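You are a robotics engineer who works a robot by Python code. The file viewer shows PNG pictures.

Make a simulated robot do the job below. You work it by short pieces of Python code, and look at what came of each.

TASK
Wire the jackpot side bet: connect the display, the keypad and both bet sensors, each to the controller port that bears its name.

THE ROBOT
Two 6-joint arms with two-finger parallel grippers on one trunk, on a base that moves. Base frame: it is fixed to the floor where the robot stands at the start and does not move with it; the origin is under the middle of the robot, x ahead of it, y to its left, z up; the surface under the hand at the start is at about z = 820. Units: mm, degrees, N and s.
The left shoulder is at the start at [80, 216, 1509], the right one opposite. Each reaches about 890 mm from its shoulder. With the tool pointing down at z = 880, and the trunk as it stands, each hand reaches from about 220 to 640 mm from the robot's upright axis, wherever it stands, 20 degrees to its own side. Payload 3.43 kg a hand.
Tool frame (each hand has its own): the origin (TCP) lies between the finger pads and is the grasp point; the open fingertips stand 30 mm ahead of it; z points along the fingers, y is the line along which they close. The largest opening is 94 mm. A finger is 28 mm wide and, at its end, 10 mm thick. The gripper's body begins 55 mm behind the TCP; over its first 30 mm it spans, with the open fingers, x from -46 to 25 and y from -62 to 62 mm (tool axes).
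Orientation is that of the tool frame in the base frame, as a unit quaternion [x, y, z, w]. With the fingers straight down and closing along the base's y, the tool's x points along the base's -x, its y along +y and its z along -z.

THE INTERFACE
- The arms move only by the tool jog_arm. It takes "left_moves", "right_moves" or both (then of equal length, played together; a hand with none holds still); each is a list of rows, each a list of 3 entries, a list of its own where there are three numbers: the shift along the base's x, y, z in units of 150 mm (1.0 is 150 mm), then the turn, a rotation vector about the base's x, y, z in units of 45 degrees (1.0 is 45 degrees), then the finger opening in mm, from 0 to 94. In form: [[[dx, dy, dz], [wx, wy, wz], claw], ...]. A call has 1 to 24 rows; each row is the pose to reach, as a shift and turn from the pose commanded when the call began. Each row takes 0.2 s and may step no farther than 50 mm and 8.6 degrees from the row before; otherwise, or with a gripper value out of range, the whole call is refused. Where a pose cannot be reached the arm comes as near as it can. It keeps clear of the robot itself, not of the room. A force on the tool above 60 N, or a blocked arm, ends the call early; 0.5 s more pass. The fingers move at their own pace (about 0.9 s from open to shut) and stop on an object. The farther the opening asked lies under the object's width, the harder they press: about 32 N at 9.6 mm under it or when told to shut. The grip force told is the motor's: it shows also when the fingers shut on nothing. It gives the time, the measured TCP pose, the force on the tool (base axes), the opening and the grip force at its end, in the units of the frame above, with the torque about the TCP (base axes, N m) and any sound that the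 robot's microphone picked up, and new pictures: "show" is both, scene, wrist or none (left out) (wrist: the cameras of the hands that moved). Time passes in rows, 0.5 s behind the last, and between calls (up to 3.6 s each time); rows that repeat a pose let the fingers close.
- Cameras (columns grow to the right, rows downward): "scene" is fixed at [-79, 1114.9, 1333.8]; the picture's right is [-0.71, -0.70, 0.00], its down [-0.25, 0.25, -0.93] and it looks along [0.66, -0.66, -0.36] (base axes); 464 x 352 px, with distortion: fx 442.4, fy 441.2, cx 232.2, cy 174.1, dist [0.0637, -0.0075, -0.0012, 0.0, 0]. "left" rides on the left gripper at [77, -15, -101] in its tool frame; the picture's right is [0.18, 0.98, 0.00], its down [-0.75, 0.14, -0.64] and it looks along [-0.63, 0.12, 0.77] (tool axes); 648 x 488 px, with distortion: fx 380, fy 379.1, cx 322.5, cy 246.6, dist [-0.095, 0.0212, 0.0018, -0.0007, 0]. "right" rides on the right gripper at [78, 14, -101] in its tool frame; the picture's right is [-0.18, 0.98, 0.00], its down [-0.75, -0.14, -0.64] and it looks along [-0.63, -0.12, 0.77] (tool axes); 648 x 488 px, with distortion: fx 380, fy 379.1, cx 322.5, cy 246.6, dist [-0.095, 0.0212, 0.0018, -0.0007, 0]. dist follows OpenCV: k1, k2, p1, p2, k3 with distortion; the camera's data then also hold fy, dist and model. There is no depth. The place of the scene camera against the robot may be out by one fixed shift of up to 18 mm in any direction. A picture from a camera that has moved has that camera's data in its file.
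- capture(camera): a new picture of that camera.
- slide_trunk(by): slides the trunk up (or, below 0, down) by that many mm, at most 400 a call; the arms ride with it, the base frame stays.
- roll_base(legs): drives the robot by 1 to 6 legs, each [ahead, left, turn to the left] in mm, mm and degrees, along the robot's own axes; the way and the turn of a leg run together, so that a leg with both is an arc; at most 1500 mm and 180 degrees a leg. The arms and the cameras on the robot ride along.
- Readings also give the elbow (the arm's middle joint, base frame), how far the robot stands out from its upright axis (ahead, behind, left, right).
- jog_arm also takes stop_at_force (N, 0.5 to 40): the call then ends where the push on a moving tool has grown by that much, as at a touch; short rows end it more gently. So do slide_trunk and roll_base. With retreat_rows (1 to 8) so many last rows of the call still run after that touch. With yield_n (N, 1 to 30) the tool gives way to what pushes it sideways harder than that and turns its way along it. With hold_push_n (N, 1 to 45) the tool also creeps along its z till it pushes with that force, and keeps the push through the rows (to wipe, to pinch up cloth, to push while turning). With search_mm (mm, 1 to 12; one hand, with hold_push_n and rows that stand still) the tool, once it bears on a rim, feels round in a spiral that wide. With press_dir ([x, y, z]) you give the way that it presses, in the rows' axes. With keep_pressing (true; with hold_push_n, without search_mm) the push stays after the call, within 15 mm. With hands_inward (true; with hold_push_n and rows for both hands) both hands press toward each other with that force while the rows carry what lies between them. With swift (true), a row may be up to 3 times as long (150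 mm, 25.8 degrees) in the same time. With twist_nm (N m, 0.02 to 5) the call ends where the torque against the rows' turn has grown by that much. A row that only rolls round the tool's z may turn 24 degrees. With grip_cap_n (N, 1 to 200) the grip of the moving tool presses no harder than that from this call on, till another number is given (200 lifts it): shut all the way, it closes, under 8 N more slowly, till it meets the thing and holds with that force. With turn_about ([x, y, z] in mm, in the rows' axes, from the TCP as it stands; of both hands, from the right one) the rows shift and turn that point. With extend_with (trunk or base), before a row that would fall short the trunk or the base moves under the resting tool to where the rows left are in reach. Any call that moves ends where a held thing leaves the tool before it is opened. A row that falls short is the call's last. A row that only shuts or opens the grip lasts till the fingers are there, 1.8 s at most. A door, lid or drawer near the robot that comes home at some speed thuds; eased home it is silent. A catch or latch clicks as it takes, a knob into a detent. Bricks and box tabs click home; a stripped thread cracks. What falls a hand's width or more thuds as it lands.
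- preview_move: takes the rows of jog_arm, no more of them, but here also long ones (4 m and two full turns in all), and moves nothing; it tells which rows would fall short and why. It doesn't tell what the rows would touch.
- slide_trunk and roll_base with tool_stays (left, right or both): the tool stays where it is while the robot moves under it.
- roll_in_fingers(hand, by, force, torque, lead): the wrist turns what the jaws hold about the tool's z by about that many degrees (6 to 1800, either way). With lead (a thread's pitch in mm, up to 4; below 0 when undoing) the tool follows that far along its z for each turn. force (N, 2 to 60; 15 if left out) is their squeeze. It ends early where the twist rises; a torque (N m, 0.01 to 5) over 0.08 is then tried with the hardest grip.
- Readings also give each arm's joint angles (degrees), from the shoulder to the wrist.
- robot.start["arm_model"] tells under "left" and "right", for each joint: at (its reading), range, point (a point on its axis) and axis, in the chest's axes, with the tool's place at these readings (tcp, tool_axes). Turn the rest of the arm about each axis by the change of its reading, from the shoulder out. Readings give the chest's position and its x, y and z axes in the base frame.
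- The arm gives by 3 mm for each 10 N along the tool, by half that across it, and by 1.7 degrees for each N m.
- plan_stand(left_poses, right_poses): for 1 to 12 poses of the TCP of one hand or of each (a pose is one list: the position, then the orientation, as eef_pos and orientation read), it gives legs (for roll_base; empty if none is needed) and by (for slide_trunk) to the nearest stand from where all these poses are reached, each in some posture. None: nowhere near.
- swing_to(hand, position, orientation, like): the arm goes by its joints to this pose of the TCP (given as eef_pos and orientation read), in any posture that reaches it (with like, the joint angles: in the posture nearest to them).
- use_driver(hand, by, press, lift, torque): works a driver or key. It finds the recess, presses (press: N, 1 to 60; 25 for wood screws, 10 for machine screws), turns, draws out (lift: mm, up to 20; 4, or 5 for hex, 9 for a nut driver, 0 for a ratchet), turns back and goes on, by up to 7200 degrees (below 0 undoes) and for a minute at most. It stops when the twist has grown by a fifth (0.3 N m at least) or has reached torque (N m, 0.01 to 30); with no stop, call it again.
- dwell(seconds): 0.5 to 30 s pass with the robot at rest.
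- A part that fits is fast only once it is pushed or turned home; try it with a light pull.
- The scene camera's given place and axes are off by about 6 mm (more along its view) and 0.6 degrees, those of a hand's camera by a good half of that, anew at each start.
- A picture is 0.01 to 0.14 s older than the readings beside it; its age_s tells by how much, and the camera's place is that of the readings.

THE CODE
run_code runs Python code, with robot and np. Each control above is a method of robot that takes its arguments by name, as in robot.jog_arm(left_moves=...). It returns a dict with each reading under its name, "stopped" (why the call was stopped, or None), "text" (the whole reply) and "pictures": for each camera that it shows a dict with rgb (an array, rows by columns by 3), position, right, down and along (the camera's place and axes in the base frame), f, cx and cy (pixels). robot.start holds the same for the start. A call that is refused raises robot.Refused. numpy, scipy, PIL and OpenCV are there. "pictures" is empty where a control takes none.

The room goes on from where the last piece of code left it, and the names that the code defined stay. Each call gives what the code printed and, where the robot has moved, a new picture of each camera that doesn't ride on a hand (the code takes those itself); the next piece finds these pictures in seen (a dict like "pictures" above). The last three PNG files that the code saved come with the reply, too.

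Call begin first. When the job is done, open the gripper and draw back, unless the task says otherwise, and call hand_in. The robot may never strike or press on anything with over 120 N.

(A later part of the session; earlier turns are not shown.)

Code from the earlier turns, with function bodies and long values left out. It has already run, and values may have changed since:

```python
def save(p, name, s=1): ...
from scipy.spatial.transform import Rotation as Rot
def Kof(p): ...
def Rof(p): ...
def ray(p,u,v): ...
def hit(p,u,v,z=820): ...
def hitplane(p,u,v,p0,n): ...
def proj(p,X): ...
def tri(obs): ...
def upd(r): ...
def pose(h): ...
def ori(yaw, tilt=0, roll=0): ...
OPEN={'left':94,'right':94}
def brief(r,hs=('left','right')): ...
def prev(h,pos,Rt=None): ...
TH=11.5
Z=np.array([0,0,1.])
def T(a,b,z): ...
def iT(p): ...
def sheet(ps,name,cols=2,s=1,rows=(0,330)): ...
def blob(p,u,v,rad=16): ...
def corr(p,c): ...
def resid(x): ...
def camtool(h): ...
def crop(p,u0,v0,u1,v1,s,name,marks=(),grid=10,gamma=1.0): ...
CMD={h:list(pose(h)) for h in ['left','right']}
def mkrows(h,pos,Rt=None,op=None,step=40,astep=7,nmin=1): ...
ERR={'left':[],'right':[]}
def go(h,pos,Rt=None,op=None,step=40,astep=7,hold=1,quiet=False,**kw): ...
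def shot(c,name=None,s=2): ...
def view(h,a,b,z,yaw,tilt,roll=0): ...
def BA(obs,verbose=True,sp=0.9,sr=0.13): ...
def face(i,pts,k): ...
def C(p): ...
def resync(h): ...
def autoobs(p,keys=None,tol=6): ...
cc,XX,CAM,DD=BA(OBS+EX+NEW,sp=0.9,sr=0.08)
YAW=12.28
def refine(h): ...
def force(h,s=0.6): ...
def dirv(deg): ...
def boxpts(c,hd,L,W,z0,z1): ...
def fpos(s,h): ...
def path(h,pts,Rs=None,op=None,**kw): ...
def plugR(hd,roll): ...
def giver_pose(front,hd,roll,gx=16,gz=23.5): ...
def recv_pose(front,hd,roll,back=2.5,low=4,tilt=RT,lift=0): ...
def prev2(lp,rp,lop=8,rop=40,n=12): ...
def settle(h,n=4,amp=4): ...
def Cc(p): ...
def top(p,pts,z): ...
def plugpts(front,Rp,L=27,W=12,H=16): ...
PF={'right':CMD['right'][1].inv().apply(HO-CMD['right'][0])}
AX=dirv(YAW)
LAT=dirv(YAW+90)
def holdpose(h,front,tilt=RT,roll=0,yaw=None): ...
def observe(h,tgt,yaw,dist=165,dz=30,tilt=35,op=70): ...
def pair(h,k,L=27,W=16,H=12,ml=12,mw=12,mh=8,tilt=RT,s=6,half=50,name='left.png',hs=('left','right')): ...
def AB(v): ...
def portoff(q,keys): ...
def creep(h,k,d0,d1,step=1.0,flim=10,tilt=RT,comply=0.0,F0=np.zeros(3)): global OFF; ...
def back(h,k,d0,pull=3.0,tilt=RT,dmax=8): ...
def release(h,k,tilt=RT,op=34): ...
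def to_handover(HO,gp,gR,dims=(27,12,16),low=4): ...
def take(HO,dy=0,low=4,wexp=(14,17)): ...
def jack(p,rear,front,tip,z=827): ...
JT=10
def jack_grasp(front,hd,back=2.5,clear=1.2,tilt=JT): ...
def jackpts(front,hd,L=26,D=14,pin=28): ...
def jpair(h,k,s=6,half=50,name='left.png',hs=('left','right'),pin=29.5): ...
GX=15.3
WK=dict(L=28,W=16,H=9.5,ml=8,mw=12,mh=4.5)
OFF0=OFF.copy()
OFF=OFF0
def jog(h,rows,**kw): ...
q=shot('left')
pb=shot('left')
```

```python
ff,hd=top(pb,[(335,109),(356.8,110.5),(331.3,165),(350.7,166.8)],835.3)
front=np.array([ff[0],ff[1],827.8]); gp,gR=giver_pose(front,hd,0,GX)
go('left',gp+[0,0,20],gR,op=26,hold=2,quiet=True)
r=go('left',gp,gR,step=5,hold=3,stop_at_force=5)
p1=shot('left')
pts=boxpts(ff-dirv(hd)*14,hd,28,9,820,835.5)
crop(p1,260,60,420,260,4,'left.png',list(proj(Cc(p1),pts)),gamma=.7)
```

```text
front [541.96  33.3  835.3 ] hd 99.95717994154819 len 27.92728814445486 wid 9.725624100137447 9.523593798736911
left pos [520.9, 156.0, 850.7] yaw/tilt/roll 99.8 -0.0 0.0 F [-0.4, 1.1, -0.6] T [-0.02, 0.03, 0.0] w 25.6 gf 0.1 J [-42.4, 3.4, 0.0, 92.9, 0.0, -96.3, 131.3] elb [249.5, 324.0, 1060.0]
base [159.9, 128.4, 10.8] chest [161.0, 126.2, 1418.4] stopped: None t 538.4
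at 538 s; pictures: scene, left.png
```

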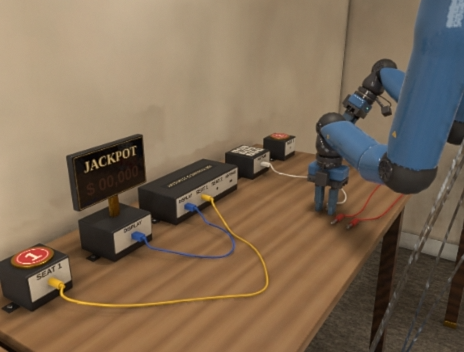

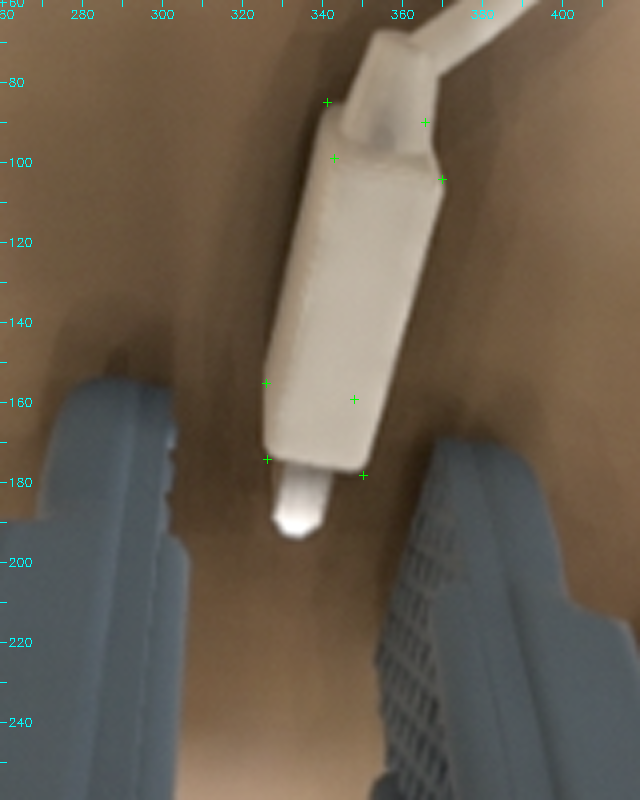

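```python
go('left',gp+gR.apply([0.4,0,0]),gR,quiet=True)
r=go('left',None,None,op=0,hold=7)
assert 1.5<r['left_gripper_width']<6
HO=T(690,20,895)
pl,pr=to_handover(HO,gp,gR,dims=(28,9,16),low=3.5)
```

```text
left pos [520.9, 156.0, 850.4] yaw/tilt/roll 99.8 -0.0 0.0 F [0.3, 0.2, 0.6] T [0.0, -0.05, -0.06] w 3.3 gf 32.3 J [-42.4, 3.4, 0.0, 92.8, 0.0, -96.2, 131.3] elb [251.6, 325.9, 1058.3]
base [159.9, 128.4, 10.8] chest [161.1, 126.2, 1418.4] stopped: None t 541.1
left pos [684.9, 177.7, 911.7] yaw/tilt/roll 12.3 0.0 -44.9 F [-0.7, -0.3, 0.3] T [0.0, 0.02, -0.02] w 3.3 gf 32.2 J [-15.5, 16.2, 0.0, 76.4, 43.2, -80.1, 13.9] elb [334.2, 340.5, 1080.4]
base [159.9, 128.5, 10.8] chest [162.1, 127.4, 1417.8] stopped: None t 547.8
right pos [636.2, 125.7, 920.5] yaw/tilt/roll 12.2 30.6 45.2 F [0.3, 0.1, -0.3] T [0.01, 0.0, 0.01] w 36.1 gf 0.2 J [0.9, -11.3, 0.0, 106.3, 44.0, -64.4, 2.2] elb [244.3, -76.0, 1056.4]
base [159.9, 128.4, 10.8] chest [162.2, 127.1, 1417.8] stopped: None t 551.5
at 552 s; pictures: scene, left.png
```

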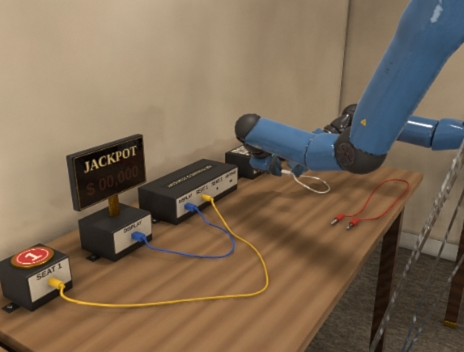

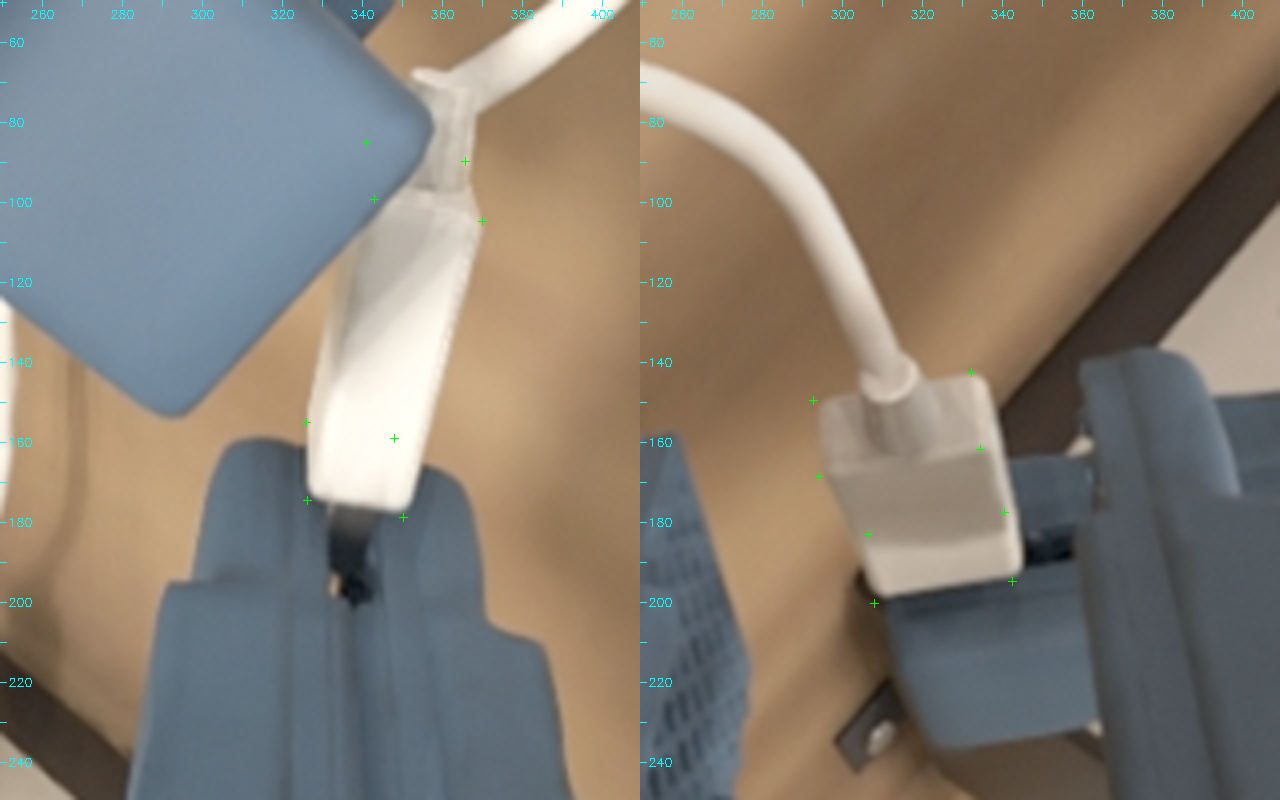

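```python
HO2=HO+plugR(YAW,45).apply([0.4,0.9,-0.1])
pl,pr=take(HO2,0,low=3.5,wexp=(13.5,17.5))
go('left',T(640,290,990),ori(TH-40,20),op=70,quiet=True)
go('right',*holdpose('right',HO),step=20,astep=6,quiet=True)
OFF=np.zeros(3)
go('right',*holdpose('right',XX['cK']-AX*70+[0,0,15]),step=20,quiet=True)
go('right',*holdpose('right',XX['cK']-AX*28),step=12,hold=2)
observe('left',XX['cK']-AX*10,-55,dist=180,dz=58,tilt=32)
upd(robot.dwell(seconds=.5))
ps=pair('right','cK',**WK,s=8,half=40); sheet(ps,'right.png')
portoff(ps[0],['cK'])
```

```text
right pos [645.3, 141.5, 905.8] yaw/tilt/roll 12.4 30.7 45.1 F [0.0, 0.3, 1.3] T [-0.04, 0.01, 0.03] w 15.6 gf 31.8 J [-2.2, -9.2, 0.0, 101.8, 43.6, -60.5, 2.8] elb [261.6, -74.7, 1055.8]
base [159.9, 128.4, 10.8] chest [162.2, 127.2, 1417.8] stopped: None t 555.9
[0.19, -0.26, -0.32] [-0.02, 0.39, 0.29]
{'right': array([-17.92,   0.  ,  28.22]), 'left': array([-16.66,   0.  ,  29.31])}
right pos [734.1, 238.9, 876.2] yaw/tilt/roll 12.2 30.5 0.2 F [-0.5, -0.6, 0.3] T [-0.01, -0.01, 0.0] w 15.6 gf 32.1 J [-28.1, 15.7, 0.0, 76.5, -14.4, -64.9, 29.8] elb [384.8, 11.7, 1077.9]
base [159.9, 128.4, 10.8] chest [161.1, 128.0, 1417.6] stopped: None t 566.2
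left pos [648.1, 370.0, 917.5] yaw/tilt/roll -42.6 31.9 -0.1 F [-0.1, 0.3, 0.8] T [0.0, -0.02, -0.02] w 69.7 gf 0.0 J [2.8, 4.0, 0.0, 98.7, 26.3, -84.4, -54.6] elb [257.3, 370.2, 1057.8]
base [159.9, 128.5, 10.8] chest [161.9, 127.4, 1418.1] stopped: None t 568.1
left cK pred [308.17 245.85] found [306.74 246.68] area 58.125 offset [ 0.   -1.8   0.46]
at 569 s; pictures: scene, left.png, right.png
```

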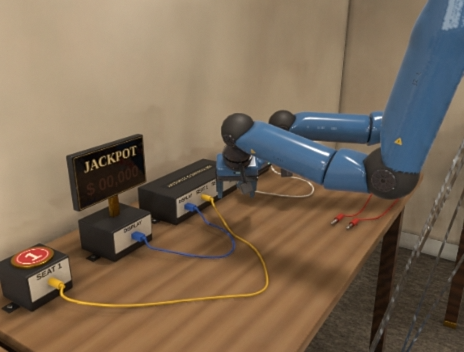

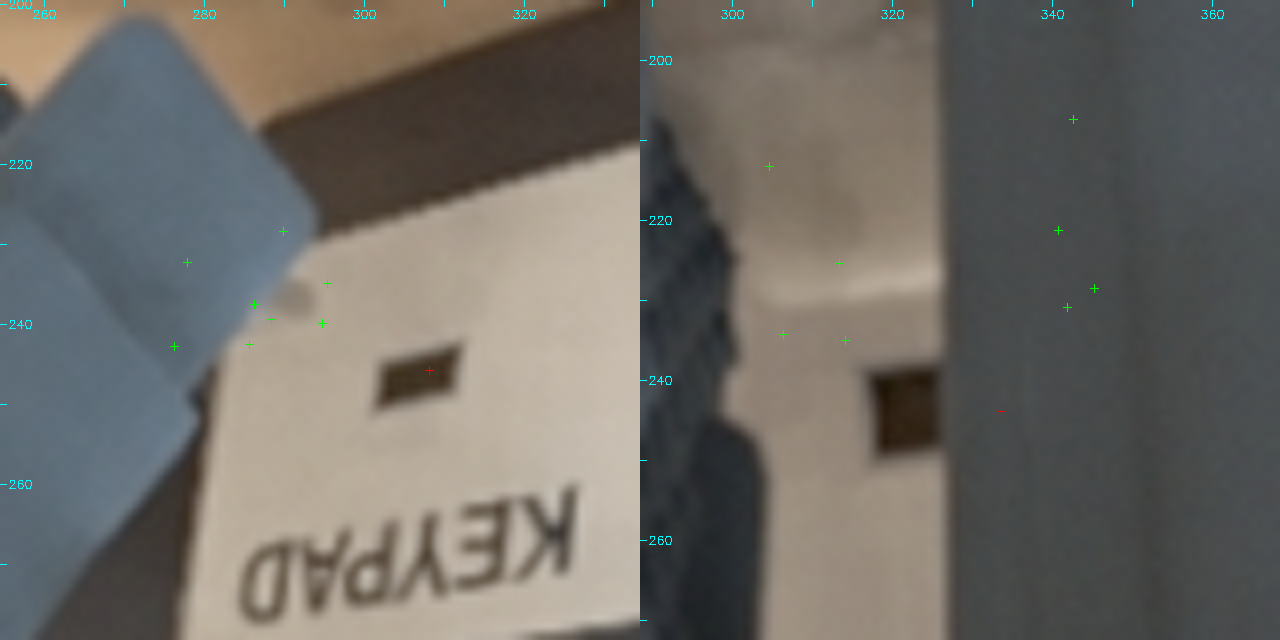

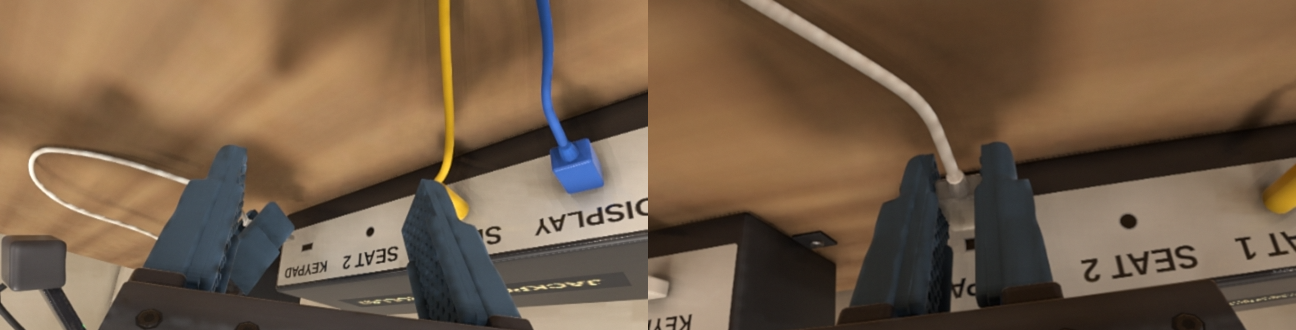

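```python
cq=Cc(ps[1])
e1=(AB(hitplane(cq,316.8,239.2,XX['cK'],AX)-XX['cK'])+AB(hitplane(cq,318,250.3,XX['cK'],AX)-XX['cK']))/2-[0,-6.4,0]
tp,tr=CMD['right']; fr=tp+tr.apply(PF['right'])
e2=AB(hitplane(cq,304.5,231.5,fr,AX)-fr)-[0,-8,4.1]
print(e1,e2,e1-e2)
e=e1-e2; OFF=LAT*(e[1]+0.3)+Z*(e[2]+0.1)
go('right',*holdpose('right',XX['cK']+OFF-AX*12),step=5,hold=2,quiet=True)
d,F=creep('right','cK',12,2,1.0,8,comply=.35)
ps=pair('right','cK',**WK,s=8,half=40)
```

```text
[ 0.   -1.46 -0.78] [ 0.   -0.69 -0.7 ] [ 0.   -0.77 -0.08]
d 11.0 F [0.16 0.62 0.13] front [-10.87   0.63   1.39] off [-0.47  0.02] T [0.0, -0.02, -0.01] w 15.6 []
d 10.0 F [-0.68 -0.04  0.13] front [-9.76  1.51  0.89] off [-0.46  0.02] T [0.0, 0.0, -0.04] w 15.6 []
d 9.0 F [-0.17 -0.04  0.14] front [-8.73 -0.35  1.09] off [-0.46  0.02] T [0.0, -0.03, 0.0] w 15.6 []
d 8.0 F [-0.26  0.33  0.68] front [-7.52 -0.87  0.09] off [-0.46  0.02] T [0.02, -0.01, 0.01] w 15.6 []
d 7.0 F [-1.34 -0.9   0.74] front [-6.97 -0.73  0.09] off [-0.46  0.05] T [-0.04, -0.07, -0.03] w 15.6 []
d 6.0 F [-2.01 -0.2   0.4 ] front [-5.95  0.22  0.89] off [-0.57  0.1 ] T [-0.02, -0.01, 0.01] w 15.6 []
d 5.0 F [-3.74 -0.31  0.64] front [-4.65  0.5   0.99] off [-0.57  0.1 ] T [-0.04, 0.05, -0.02] w 15.6 []
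d 4.0 F [-3.96 -0.36  0.42] front [-4.65  0.5   0.99] off [-0.57  0.11] T [-0.01, 0.03, -0.01] w 15.6 []
d 3.0 F [-5.18 -0.36  1.06] front [-4.34  0.63  1.  ] off [-0.57  0.11] T [0.0, 0.03, -0.04] w 15.6 []
d 2.0 F [-6.79 -0.29  0.67] front [-4.97  0.61 -0.  ] off [-0.57  0.28] T [-0.05, 0.06, 0.0] w 15.6 []
at 577 s; pictures: scene, left.png
```

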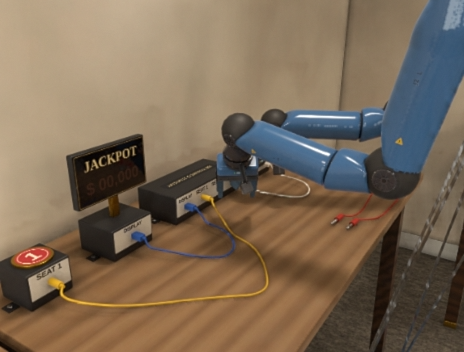

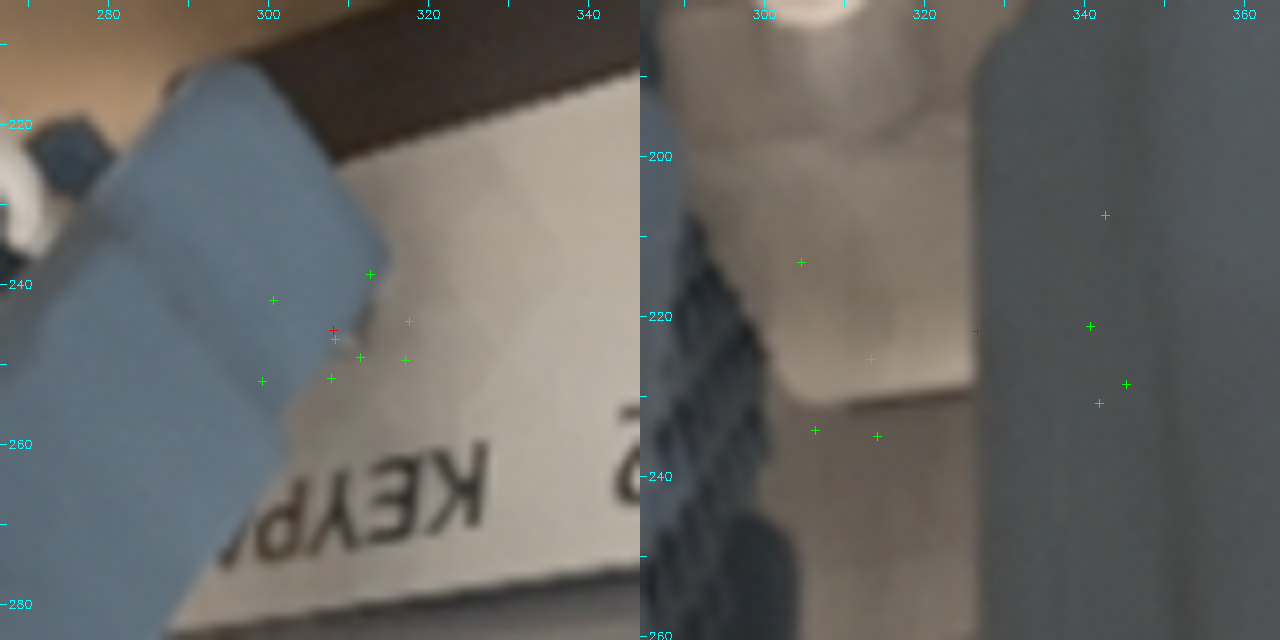

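```python
OFF0=OFF.copy()
d,F=creep('right','cK',2,-9,1.0,16,comply=.15)
OFF=OFF0
go('right',*holdpose('right',XX['cK']+OFF+AX*1),step=2,hold=1,quiet=True)
d,F=back('right','cK',-1,dmax=4,pull=2.5)
```

```text
d 1.0 F [-7.69  0.25  0.79] front [-4.58  0.63  0.04] off [-0.57  0.3 ] T [0.01, 0.05, 0.0] w 15.6 []
d 0.0 F [-8.3  -0.    1.07] front [-4.47  0.71  0.04] off [-0.57  0.33] T [0.03, 0.05, -0.04] w 15.6 []
d -1.0 F [-9.47  0.66 -0.36] front [-2.57 -0.22 -0.1 ] off [-0.57  0.4 ] T [-0.06, 0.15, 0.03] w 15.6 []
d -2.0 F [-11.42  -0.21   0.08] front [-2.07 -0.17 -0.06] off [-0.56  0.4 ] T [-0.04, 0.19, 0.01] w 15.6 []
d -3.0 F [-11.85  -0.42   0.39] front [-2.44  0.01  0.74] off [-0.56  0.4 ] T [-0.05, 0.19, 0.01] w 15.6 []
d -4.0 F [-8.93 -0.17 -0.23] front [ 1.08 -1.98  0.85] off [-0.56  0.4 ] T [-0.03, 0.12, 0.03] w 15.6 ['heard: snap']
d -5.0 F [-9.26  0.37 -0.28] front [ 1.56 -1.94  0.8 ] off [-0.56  0.4 ] T [-0.04, 0.1, -0.03] w 15.6 []
d -6.0 F [-10.75  -0.03   0.31] front [ 1.56 -1.94  0.8 ] off [-0.56  0.4 ] T [-0.04, 0.15, 0.01] w 15.6 []
d -7.0 F [-13.05   0.67   0.69] front [ 1.57 -1.83  0.79] off [-0.56  0.4 ] T [-0.01, 0.15, -0.04] w 15.6 []
d -8.0 F [-15.45  -0.02   0.52] front [1.33 1.25 0.68] off [-0.55  0.41] T [-0.03, 0.15, -0.02] w 15.6 []
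d -9.0 F [-17.89   0.09   0.44] front [1.3  1.25 0.73] off [-0.55  0.41] T [-0.02, 0.19, -0.02] w 15.6 []
back d 0.0 F [-1.04 -0.76  0.13] front [1.33 1.26 0.76] []
back d 1.0 F [ 2.45 -0.83  0.61] front [1.27 1.28 0.73] []
back d 2.0 F [ 5.02 -1.28  0.02] front [1.3  1.22 0.69] []
at 588 s; pictures: scene
```

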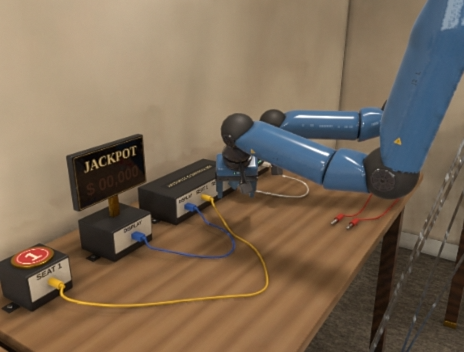

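```python
release('right','cK')
q=shot('left'); crop(q,230,180,390,300,6,'left.png',gamma=.7)
go('left',CMD['left'][0]+[0,0,60],quiet=True)
go('left',T(660,380,990),ori(YAW,20),quiet=True)
go('right',T(690,40,980),ori(YAW,25),quiet=True)
go('right',T(580,40,950),ori(YAW+40,12),op=60,quiet=True)
prev('right',T(485,90,895),ori(98,10))
go('right',T(485,90,895),ori(98,10),hold=3)
pb=shot('right'); crop(pb,180,20,480,250,4,'right.png')
```

```text
released 33.7 [0.19, -0.67, -0.31]
[] None
every row is in reach
right pos [458.5, 186.6, 895.4] yaw/tilt/roll 97.9 10.8 0.1 F [0.2, 0.1, -0.9] T [0.0, 0.0, 0.0] w 59.9 gf 0.0 J [-39.0, -11.0, 0.0, 115.1, 8.1, -96.9, -46.4] elb [260.6, -92.0, 1057.7]
base [159.9, 128.4, 10.8] chest [161.7, 127.3, 1417.5] stopped: None t 601.3
at 601 s; pictures: scene, left.png, right.png
```

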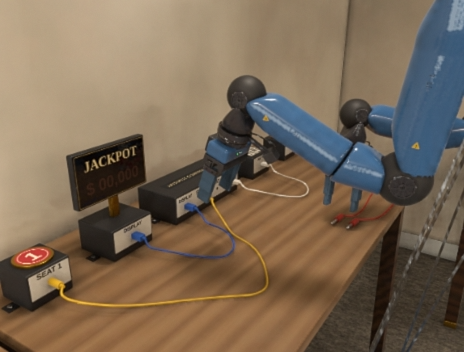

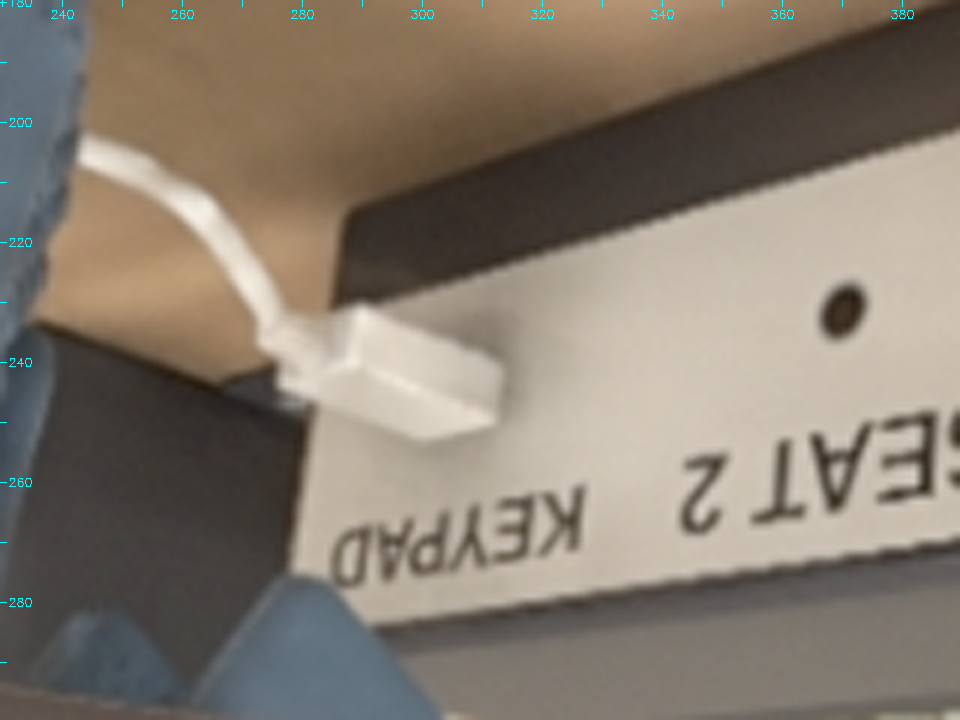

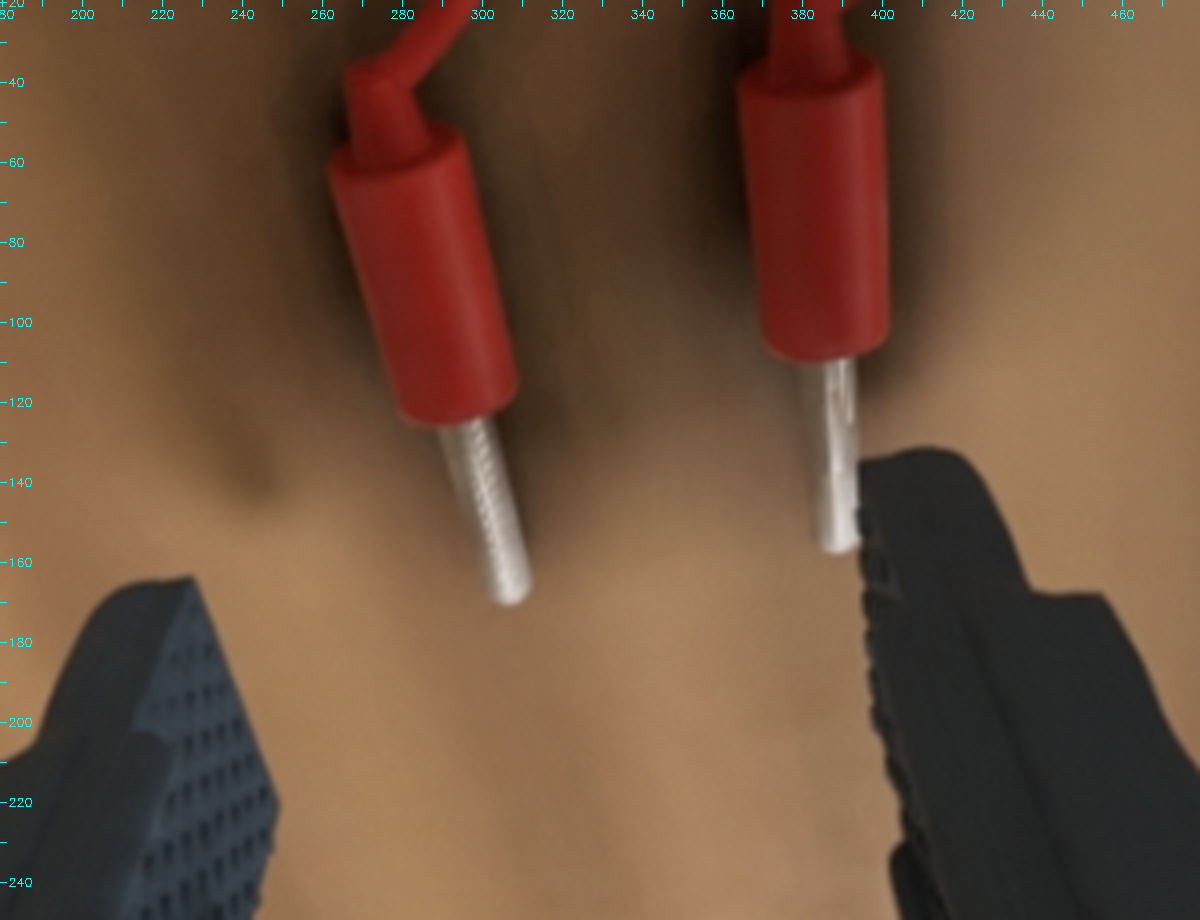

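```python
ERR['right']=[]; settle('right',5)
pb['cmd']=tuple(CMD['right'])
fr2,hr2=jack(pb,[(261.7,62.5),(295,54)],[(279,121.5),(308.7,115.5)],(307.7,170))
fr1,hr1=jack(pb,[(364,42),(399.5,36)],[(370.5,104.5),(401.7,101.5)],(389.5,157.5))
gp,gR=jack_grasp(fr2,hr2)
r=go('right',gp+[0,0,20],gR,op=34,hold=2,quiet=True)
r=go('right',gp,gR,step=5,hold=3,stop_at_force=5)
p1=shot('right')
crop(p1,230,100,430,300,4,'left.png',list(proj(Cc(p1),jackpts(fr2,hr2,28))),gamma=.7)
```

```text
refine right [ 0.15  0.58  0.3   0.81  0.26 -0.25] 6
front [493.35  90.52 827.  ] hd 97.28164069289544 body 27.77637630019086 dia 13.633827658363643 13.722948284142717 pin 30.030861007831103 tip [495.4  120.48 827.  ]
front [452.34  93.69 827.  ] hd 97.51037409767316 body 27.913264647434 dia 13.647719937993557 13.728679665900168 pin 30.162460061974947 tip [454.44 123.78 827.  ]
right pos [468.1, 166.7, 852.6] yaw/tilt/roll 97.3 9.8 0.1 F [-0.6, 0.0, 0.1] T [0.01, -0.02, 0.02] w 33.8 gf 0.1 J [-35.4, -12.4, 0.0, 108.8, 7.6, -90.2, -50.6] elb [251.1, -98.3, 1057.5]
base [159.9, 128.4, 10.8] chest [161.5, 127.3, 1417.5] stopped: None t 607.6
at 608 s; pictures: scene, left.png
```

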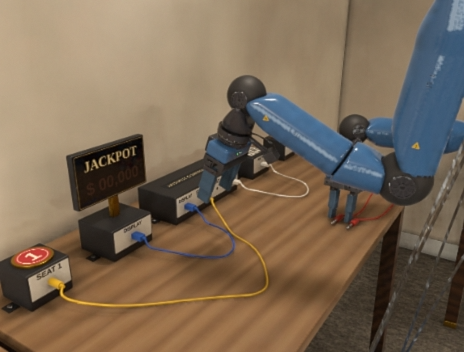

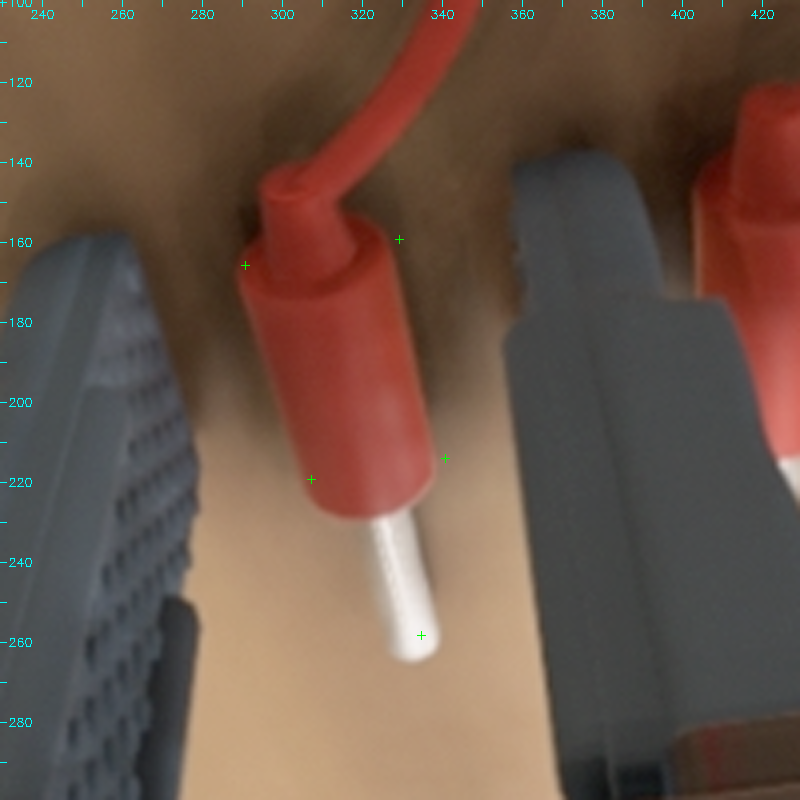

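```python
r=go('right',gp+gR.apply([0,-0.6,0]),gR,op=0,hold=7)
assert 11.5<r['right_gripper_width']<15
PF['right']=gR.inv().apply(fr2+dirv(hr2)*0.6-gp); PF['right'][1]=0
go('right',gp+[0,0,50],gR,step=15,quiet=True)
go('right',*holdpose('right',T(560,-10,905),JT,yaw=80),step=20,astep=5,quiet=True)
go('right',*holdpose('right',T(660,-200,905),JT,yaw=35),step=20,astep=5,quiet=True)
go('right',*holdpose('right',XX['S2']-AX*110+[0,0,25],JT),step=20,astep=5,quiet=True)
go('right',*holdpose('right',XX['S2']-AX*48,JT),step=12,hold=2)
d_=dirv(YAW-55); prev('left',XX['S2']-AX*20-d_*185+Z*55,ori(YAW-55,32))
go('left',T(660,60,1000),ori(YAW-35,28),quiet=True)
observe('left',XX['S2']-AX*20,-55,dist=185,dz=55,tilt=32)
upd(robot.dwell(seconds=.5))
ps=jpair('right','S2',s=8,half=40); sheet(ps,'right.png')
portoff(ps[0],['S2'])
```

```text
right pos [467.2, 166.1, 853.3] yaw/tilt/roll 97.3 9.8 0.1 F [0.2, 0.3, 1.5] T [0.01, 0.03, -0.01] w 12.6 gf 32.2 J [-35.2, -12.4, 0.0, 109.0, 7.6, -90.4, -50.7] elb [251.8, -97.7, 1056.5]
base [159.9, 128.4, 10.9] chest [161.5, 127.3, 1417.5] stopped: None t 610.0
right pos [804.9, -151.8, 887.3] yaw/tilt/roll 12.6 10.0 -0.1 F [-0.5, 0.0, -0.3] T [0.0, -0.01, 0.04] w 12.6 gf 32.0 J [21.3, 23.5, 0.0, 71.4, 3.8, -85.5, -22.8] elb [457.1, -101.1, 1099.1]
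base [159.9, 128.4, 10.8] chest [161.8, 127.3, 1417.5] stopped: None t 619.1
every row is in reach
left pos [719.7, -14.4, 912.8] yaw/tilt/roll -42.5 32.0 -0.2 F [-0.2, 0.1, 0.0] T [-0.01, 0.01, 0.03] w 69.7 gf 0.0 J [-44.7, 29.8, 0.0, 60.6, 5.6, -59.0, -10.2] elb [376.0, 239.1, 1123.2]
base [159.9, 128.4, 10.9] chest [161.4, 127.3, 1417.5] stopped: None t 624.6
left S2 pred [315.36 254.02] found [312.97 257.58] area 31.3125 offset [-0.   -2.7   2.95]
at 625 s; pictures: scene, left.png, right.png
```

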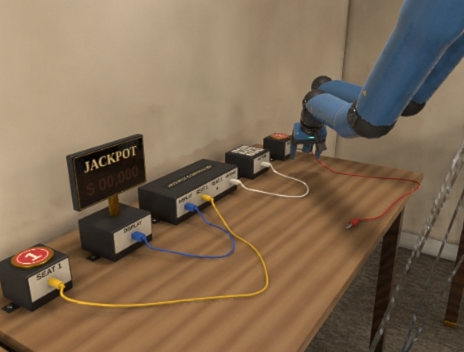

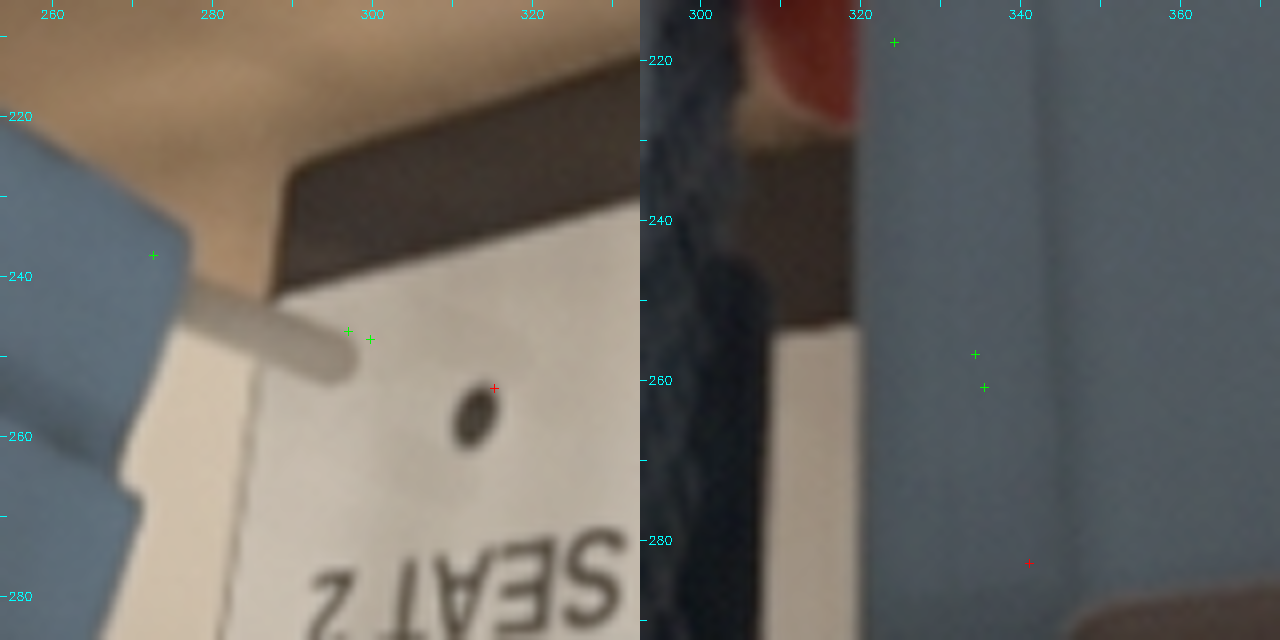

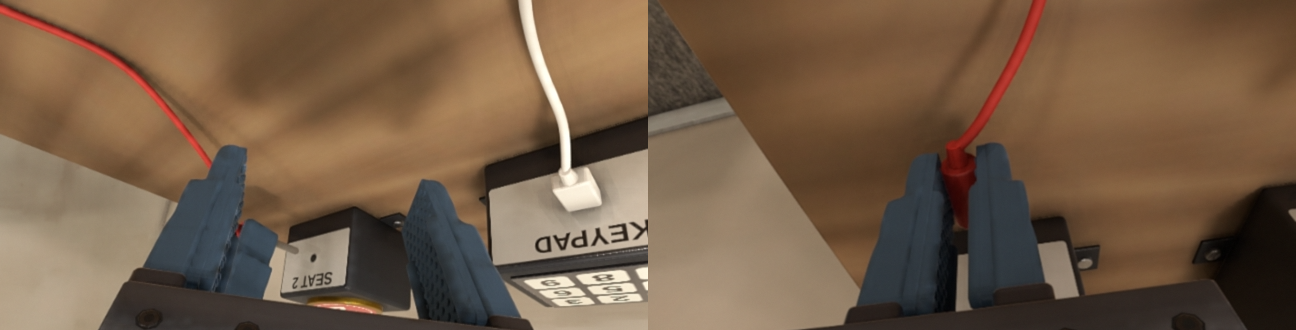

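```python
OFF=Z*0.2
go('right',*holdpose('right',XX['S2']+OFF-AX*33,JT),step=4,hold=2,quiet=True)
d,F=creep('right','S2',33,22,1.0,7,tilt=JT,comply=.35)
ps=jpair('right','S2',s=8,half=40)
```

```text
d 32.0 F [-0.45  0.06 -0.18] front [-32.32  -0.36  -1.06] off [0.  0.2] T [-0.02, 0.02, 0.01] w 12.6 []
d 31.0 F [-0.23  0.03 -0.58] front [-31.15   0.31  -0.56] off [0.  0.2] T [-0.03, 0.04, -0.01] w 12.6 []
d 30.0 F [ 0.04 -0.13 -0.52] front [-29.14  -1.25   0.14] off [0.  0.2] T [-0.01, -0.02, -0.01] w 12.6 []
d 29.0 F [-0.35  0.11 -0.03] front [-29.47   0.76  -0.3 ] off [0.  0.2] T [-0.03, 0.06, -0.02] w 12.6 []
d 28.0 F [-0.53 -0.16  0.31] front [-28.09   0.26   1.24] off [0.  0.2] T [-0.02, -0.02, 0.01] w 12.6 []
d 27.0 F [-0.18 -0.25  0.52] front [-28.09   0.3    1.24] off [0.  0.2] T [0.01, -0.05, 0.01] w 12.6 []
d 26.0 F [-1.   -0.36  1.22] front [-26.39   0.09   0.34] off [0.  0.2] T [-0.03, -0.05, -0.06] w 12.6 []
d 25.0 F [-1.08 -0.1   1.64] front [-24.76   0.08  -0.06] off [0.   0.42] T [-0.01, -0.02, -0.03] w 12.6 []
d 24.0 F [-0.77  0.94  0.75] front [-23.01   0.17   1.55] off [0.   0.78] T [0.0, -0.05, 0.07] w 12.6 []
d 23.0 F [-0.54  1.42  0.5 ] front [-22.07   0.27   1.95] off [0.12 0.83] T [0.03, -0.01, 0.06] w 12.6 []
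d 22.0 F [-0.53  1.43  1.67] front [-22.07   0.27   1.95] off [0.41 0.83] T [0.05, -0.04, 0.05] w 12.6 []
at 634 s; pictures: scene, left.png
```

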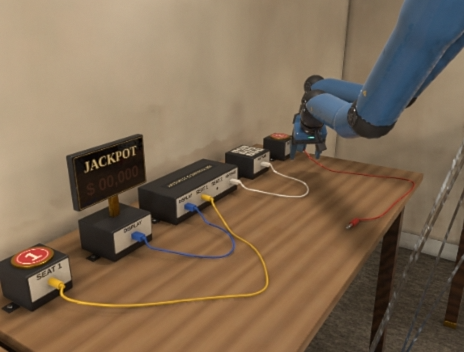

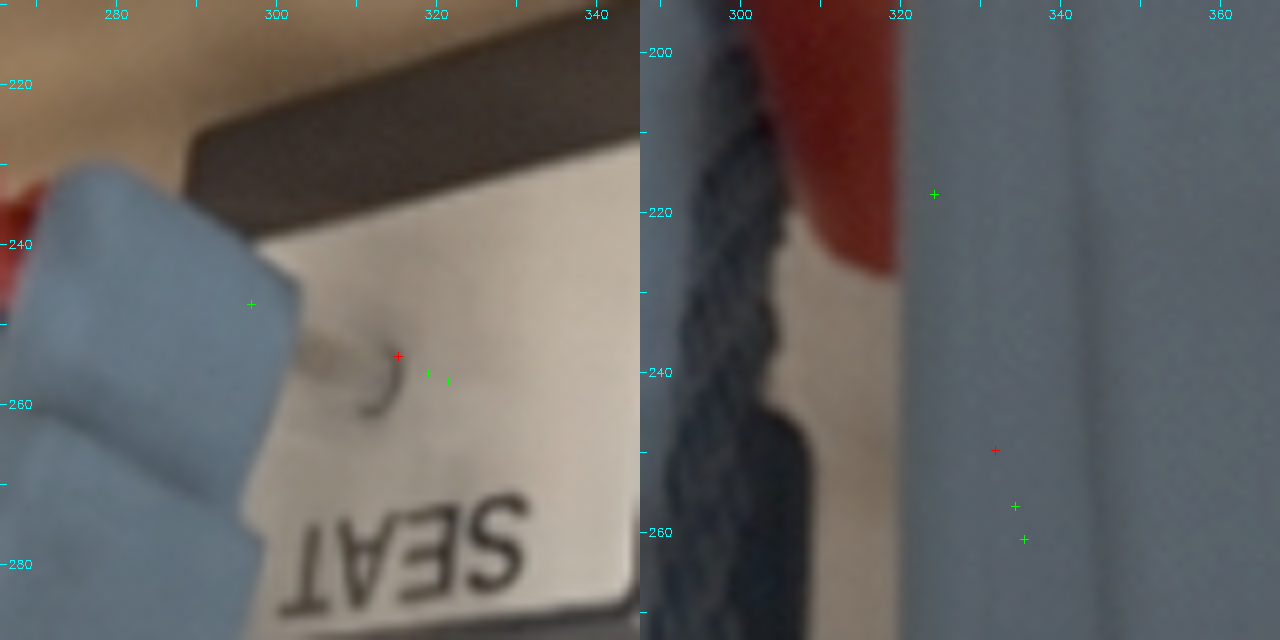

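```python
d,F=creep('right','S2',22,10,2.0,12,tilt=JT,comply=.3)
OFF0=OFF.copy()
d,F=creep('right','S2',d,-10,1.0,16,tilt=JT,comply=.15)
OFF=OFF0
go('right',*holdpose('right',XX['S2']+OFF+AX*1,JT),step=2,hold=1,quiet=True)
d,F=back('right','S2',-1,tilt=JT,dmax=4,pull=2.5)
```

```text
d 20.0 F [-1.47  0.77 -0.43] front [-19.08   0.13   0.2 ] off [0.7  1.21] T [-0.02, 0.08, 0.05] w 12.6 []
d 18.0 F [-3.38  0.15 -1.19] front [-18.87  -0.04   1.77] off [0.75 1.21] T [-0.02, 0.13, 0.01] w 12.6 []
d 16.0 F [-3.53 -0.11  0.04] front [-15.76   1.45   0.66] off [0.75 1.03] T [-0.01, 0.02, 0.0] w 12.6 []
d 14.0 F [-3.16  0.46  0.58] front [-15.13   0.6    2.36] off [0.75 1.03] T [0.03, 0.04, -0.03] w 12.6 []
d 12.0 F [-2.59 -0.39  0.32] front [-13.79   0.61   1.36] off [0.75 1.03] T [0.0, 0.06, 0.01] w 12.6 []
d 10.0 F [-5.06  0.21  0.69] front [-13.11  -1.18   0.51] off [0.75 1.03] T [0.0, 0.12, 0.0] w 12.6 []
d 9.0 F [-7.06  0.56  1.28] front [-10.93  -0.33   0.77] off [0.75 1.06] T [-0.01, 0.11, 0.02] w 12.6 []
d 8.0 F [-8.47  0.6   2.46] front [-10.57  -0.3    0.71] off [0.75 1.16] T [-0.03, 0.09, 0.02] w 12.6 []
d 7.0 F [-9.53 -0.54  1.58] front [-9.55 -0.37  1.02] off [0.75 1.44] T [-0.01, 0.18, -0.03] w 12.6 []
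d 6.0 F [-10.31   0.62   1.63] front [-9.22 -0.41  1.08] off [0.75 1.59] T [-0.01, 0.22, 0.0] w 12.6 []
d 5.0 F [-11.88   0.68   2.36] front [-10.87   0.46   0.98] off [0.75 1.74] T [-0.02, 0.17, 0.0] w 12.6 []
d 4.0 F [-9.23 -1.22  1.43] front [-6.71  0.9   1.02] off [0.76 2.  ] T [-0.07, 0.2, -0.06] w 12.6 []
d 3.0 F [-8.99  0.28  0.  ] front [-6.39  0.87  1.4 ] off [0.67 2.13] T [0.02, 0.23, 0.02] w 12.6 []
d 2.0 F [-8.81  0.62 -0.38] front [-6.29  0.84  1.4 ] off [0.67 2.13] T [-0.08, 0.24, 0.05] w 12.6 []
d 1.0 F [-9.08  0.99 -0.26] front [-5.04  0.47  0.6 ] off [0.67 2.13] T [-0.02, 0.24, 0.03] w 12.6 []
d 0.0 F [-8.68  0.69 -0.07] front [-3.22  0.38  1.4 ] off [0.73 2.13] T [-0.04, 0.22, 0.05] w 12.6 []
d -1.0 F [-9.37  1.56  0.08] front [-3.12  0.41  1.48] off [0.74 2.13] T [-0.01, 0.24, 0.01] w 12.6 []
d -2.0 F [-9.14  1.02  0.04] front [-2.77  1.05  1.18] off [0.89 2.13] T [-0.04, 0.25, -0.01] w 12.6 []
d -3.0 F [-9.16  0.44  0.21] front [-0.66  0.89  0.88] off [0.95 2.13] T [0.01, 0.23, 0.02] w 12.6 ['heard: snap']
d -4.0 F [-9.41  0.91  0.16] front [0.26 0.9  1.38] off [0.95 2.13] T [-0.04, 0.25, 0.01] w 12.6 []
d -5.0 F [-11.67   0.11   0.41] front [0.21 0.83 1.44] off [1.   2.13] T [-0.06, 0.24, -0.02] w 12.6 []
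d -6.0 F [-12.47  -0.03   0.43] front [0.16 0.78 1.39] off [1.   2.13] T [-0.04, 0.28, -0.04] w 12.6 []
d -7.0 F [-15.05   0.38   1.34] front [0.2  0.76 1.35] off [1.   2.13] T [-0.06, 0.26, -0.03] w 12.6 []
d -8.0 F [-18.2    1.22   1.55] front [0.25 0.75 1.41] off [1.   2.24] T [-0.07, 0.28, 0.03] w 12.6 []
back d 0.0 F [-3.21 -0.47  0.03] front [0.23 0.87 1.2 ] []
back d 1.0 F [-0.79  0.29  0.46] front [0.17 0.79 1.15] []
back d 2.0 F [ 2.21 -0.71  0.24] front [0.18 0.8  1.14] []
back d 3.0 F [ 2.66 -0.25  0.53] front [0.18 0.84 1.14] []
at 655 s; pictures: scene
```

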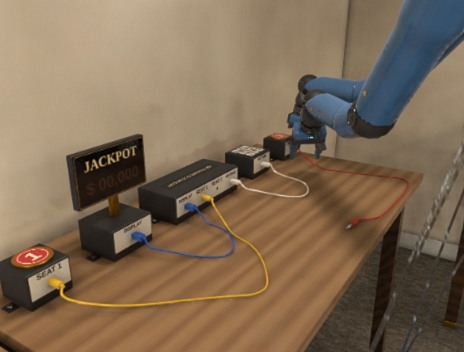

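```python
release('right','S2',JT,op=32)
q=shot('left'); crop(q,230,190,390,310,6,'left.png',gamma=.7)
go('left',CMD['left'][0]+[0,0,70],quiet=True)
go('left',T(640,120,990),ori(YAW,15),op=60,quiet=True)
go('right',T(680,-260,990),ori(YAW,25),op=70,quiet=True)
prev('left',T(462,95,890),ori(97,10))
go('left',T(520,100,920),ori(60,10),quiet=True)
go('left',T(462,95,890),ori(97,10),hold=3)
pb=shot('left'); crop(pb,180,20,480,250,4,'right.png')
```

```text
released 31.5 [-0.17, -0.26, 0.42]
[] None
every row is in reach
left pos [434.4, 185.8, 890.8] yaw/tilt/roll 97.2 9.9 0.0 F [-0.9, 0.5, 0.0] T [-0.03, -0.01, -0.01] w 59.7 gf 0.0 J [-51.4, -6.2, 0.0, 109.8, -7.2, -110.9, 135.4] elb [196.9, 356.9, 1055.3]
base [159.9, 128.4, 10.8] chest [160.4, 126.4, 1418.1] stopped: None t 668.6
at 669 s; pictures: scene, left.png, right.png
```

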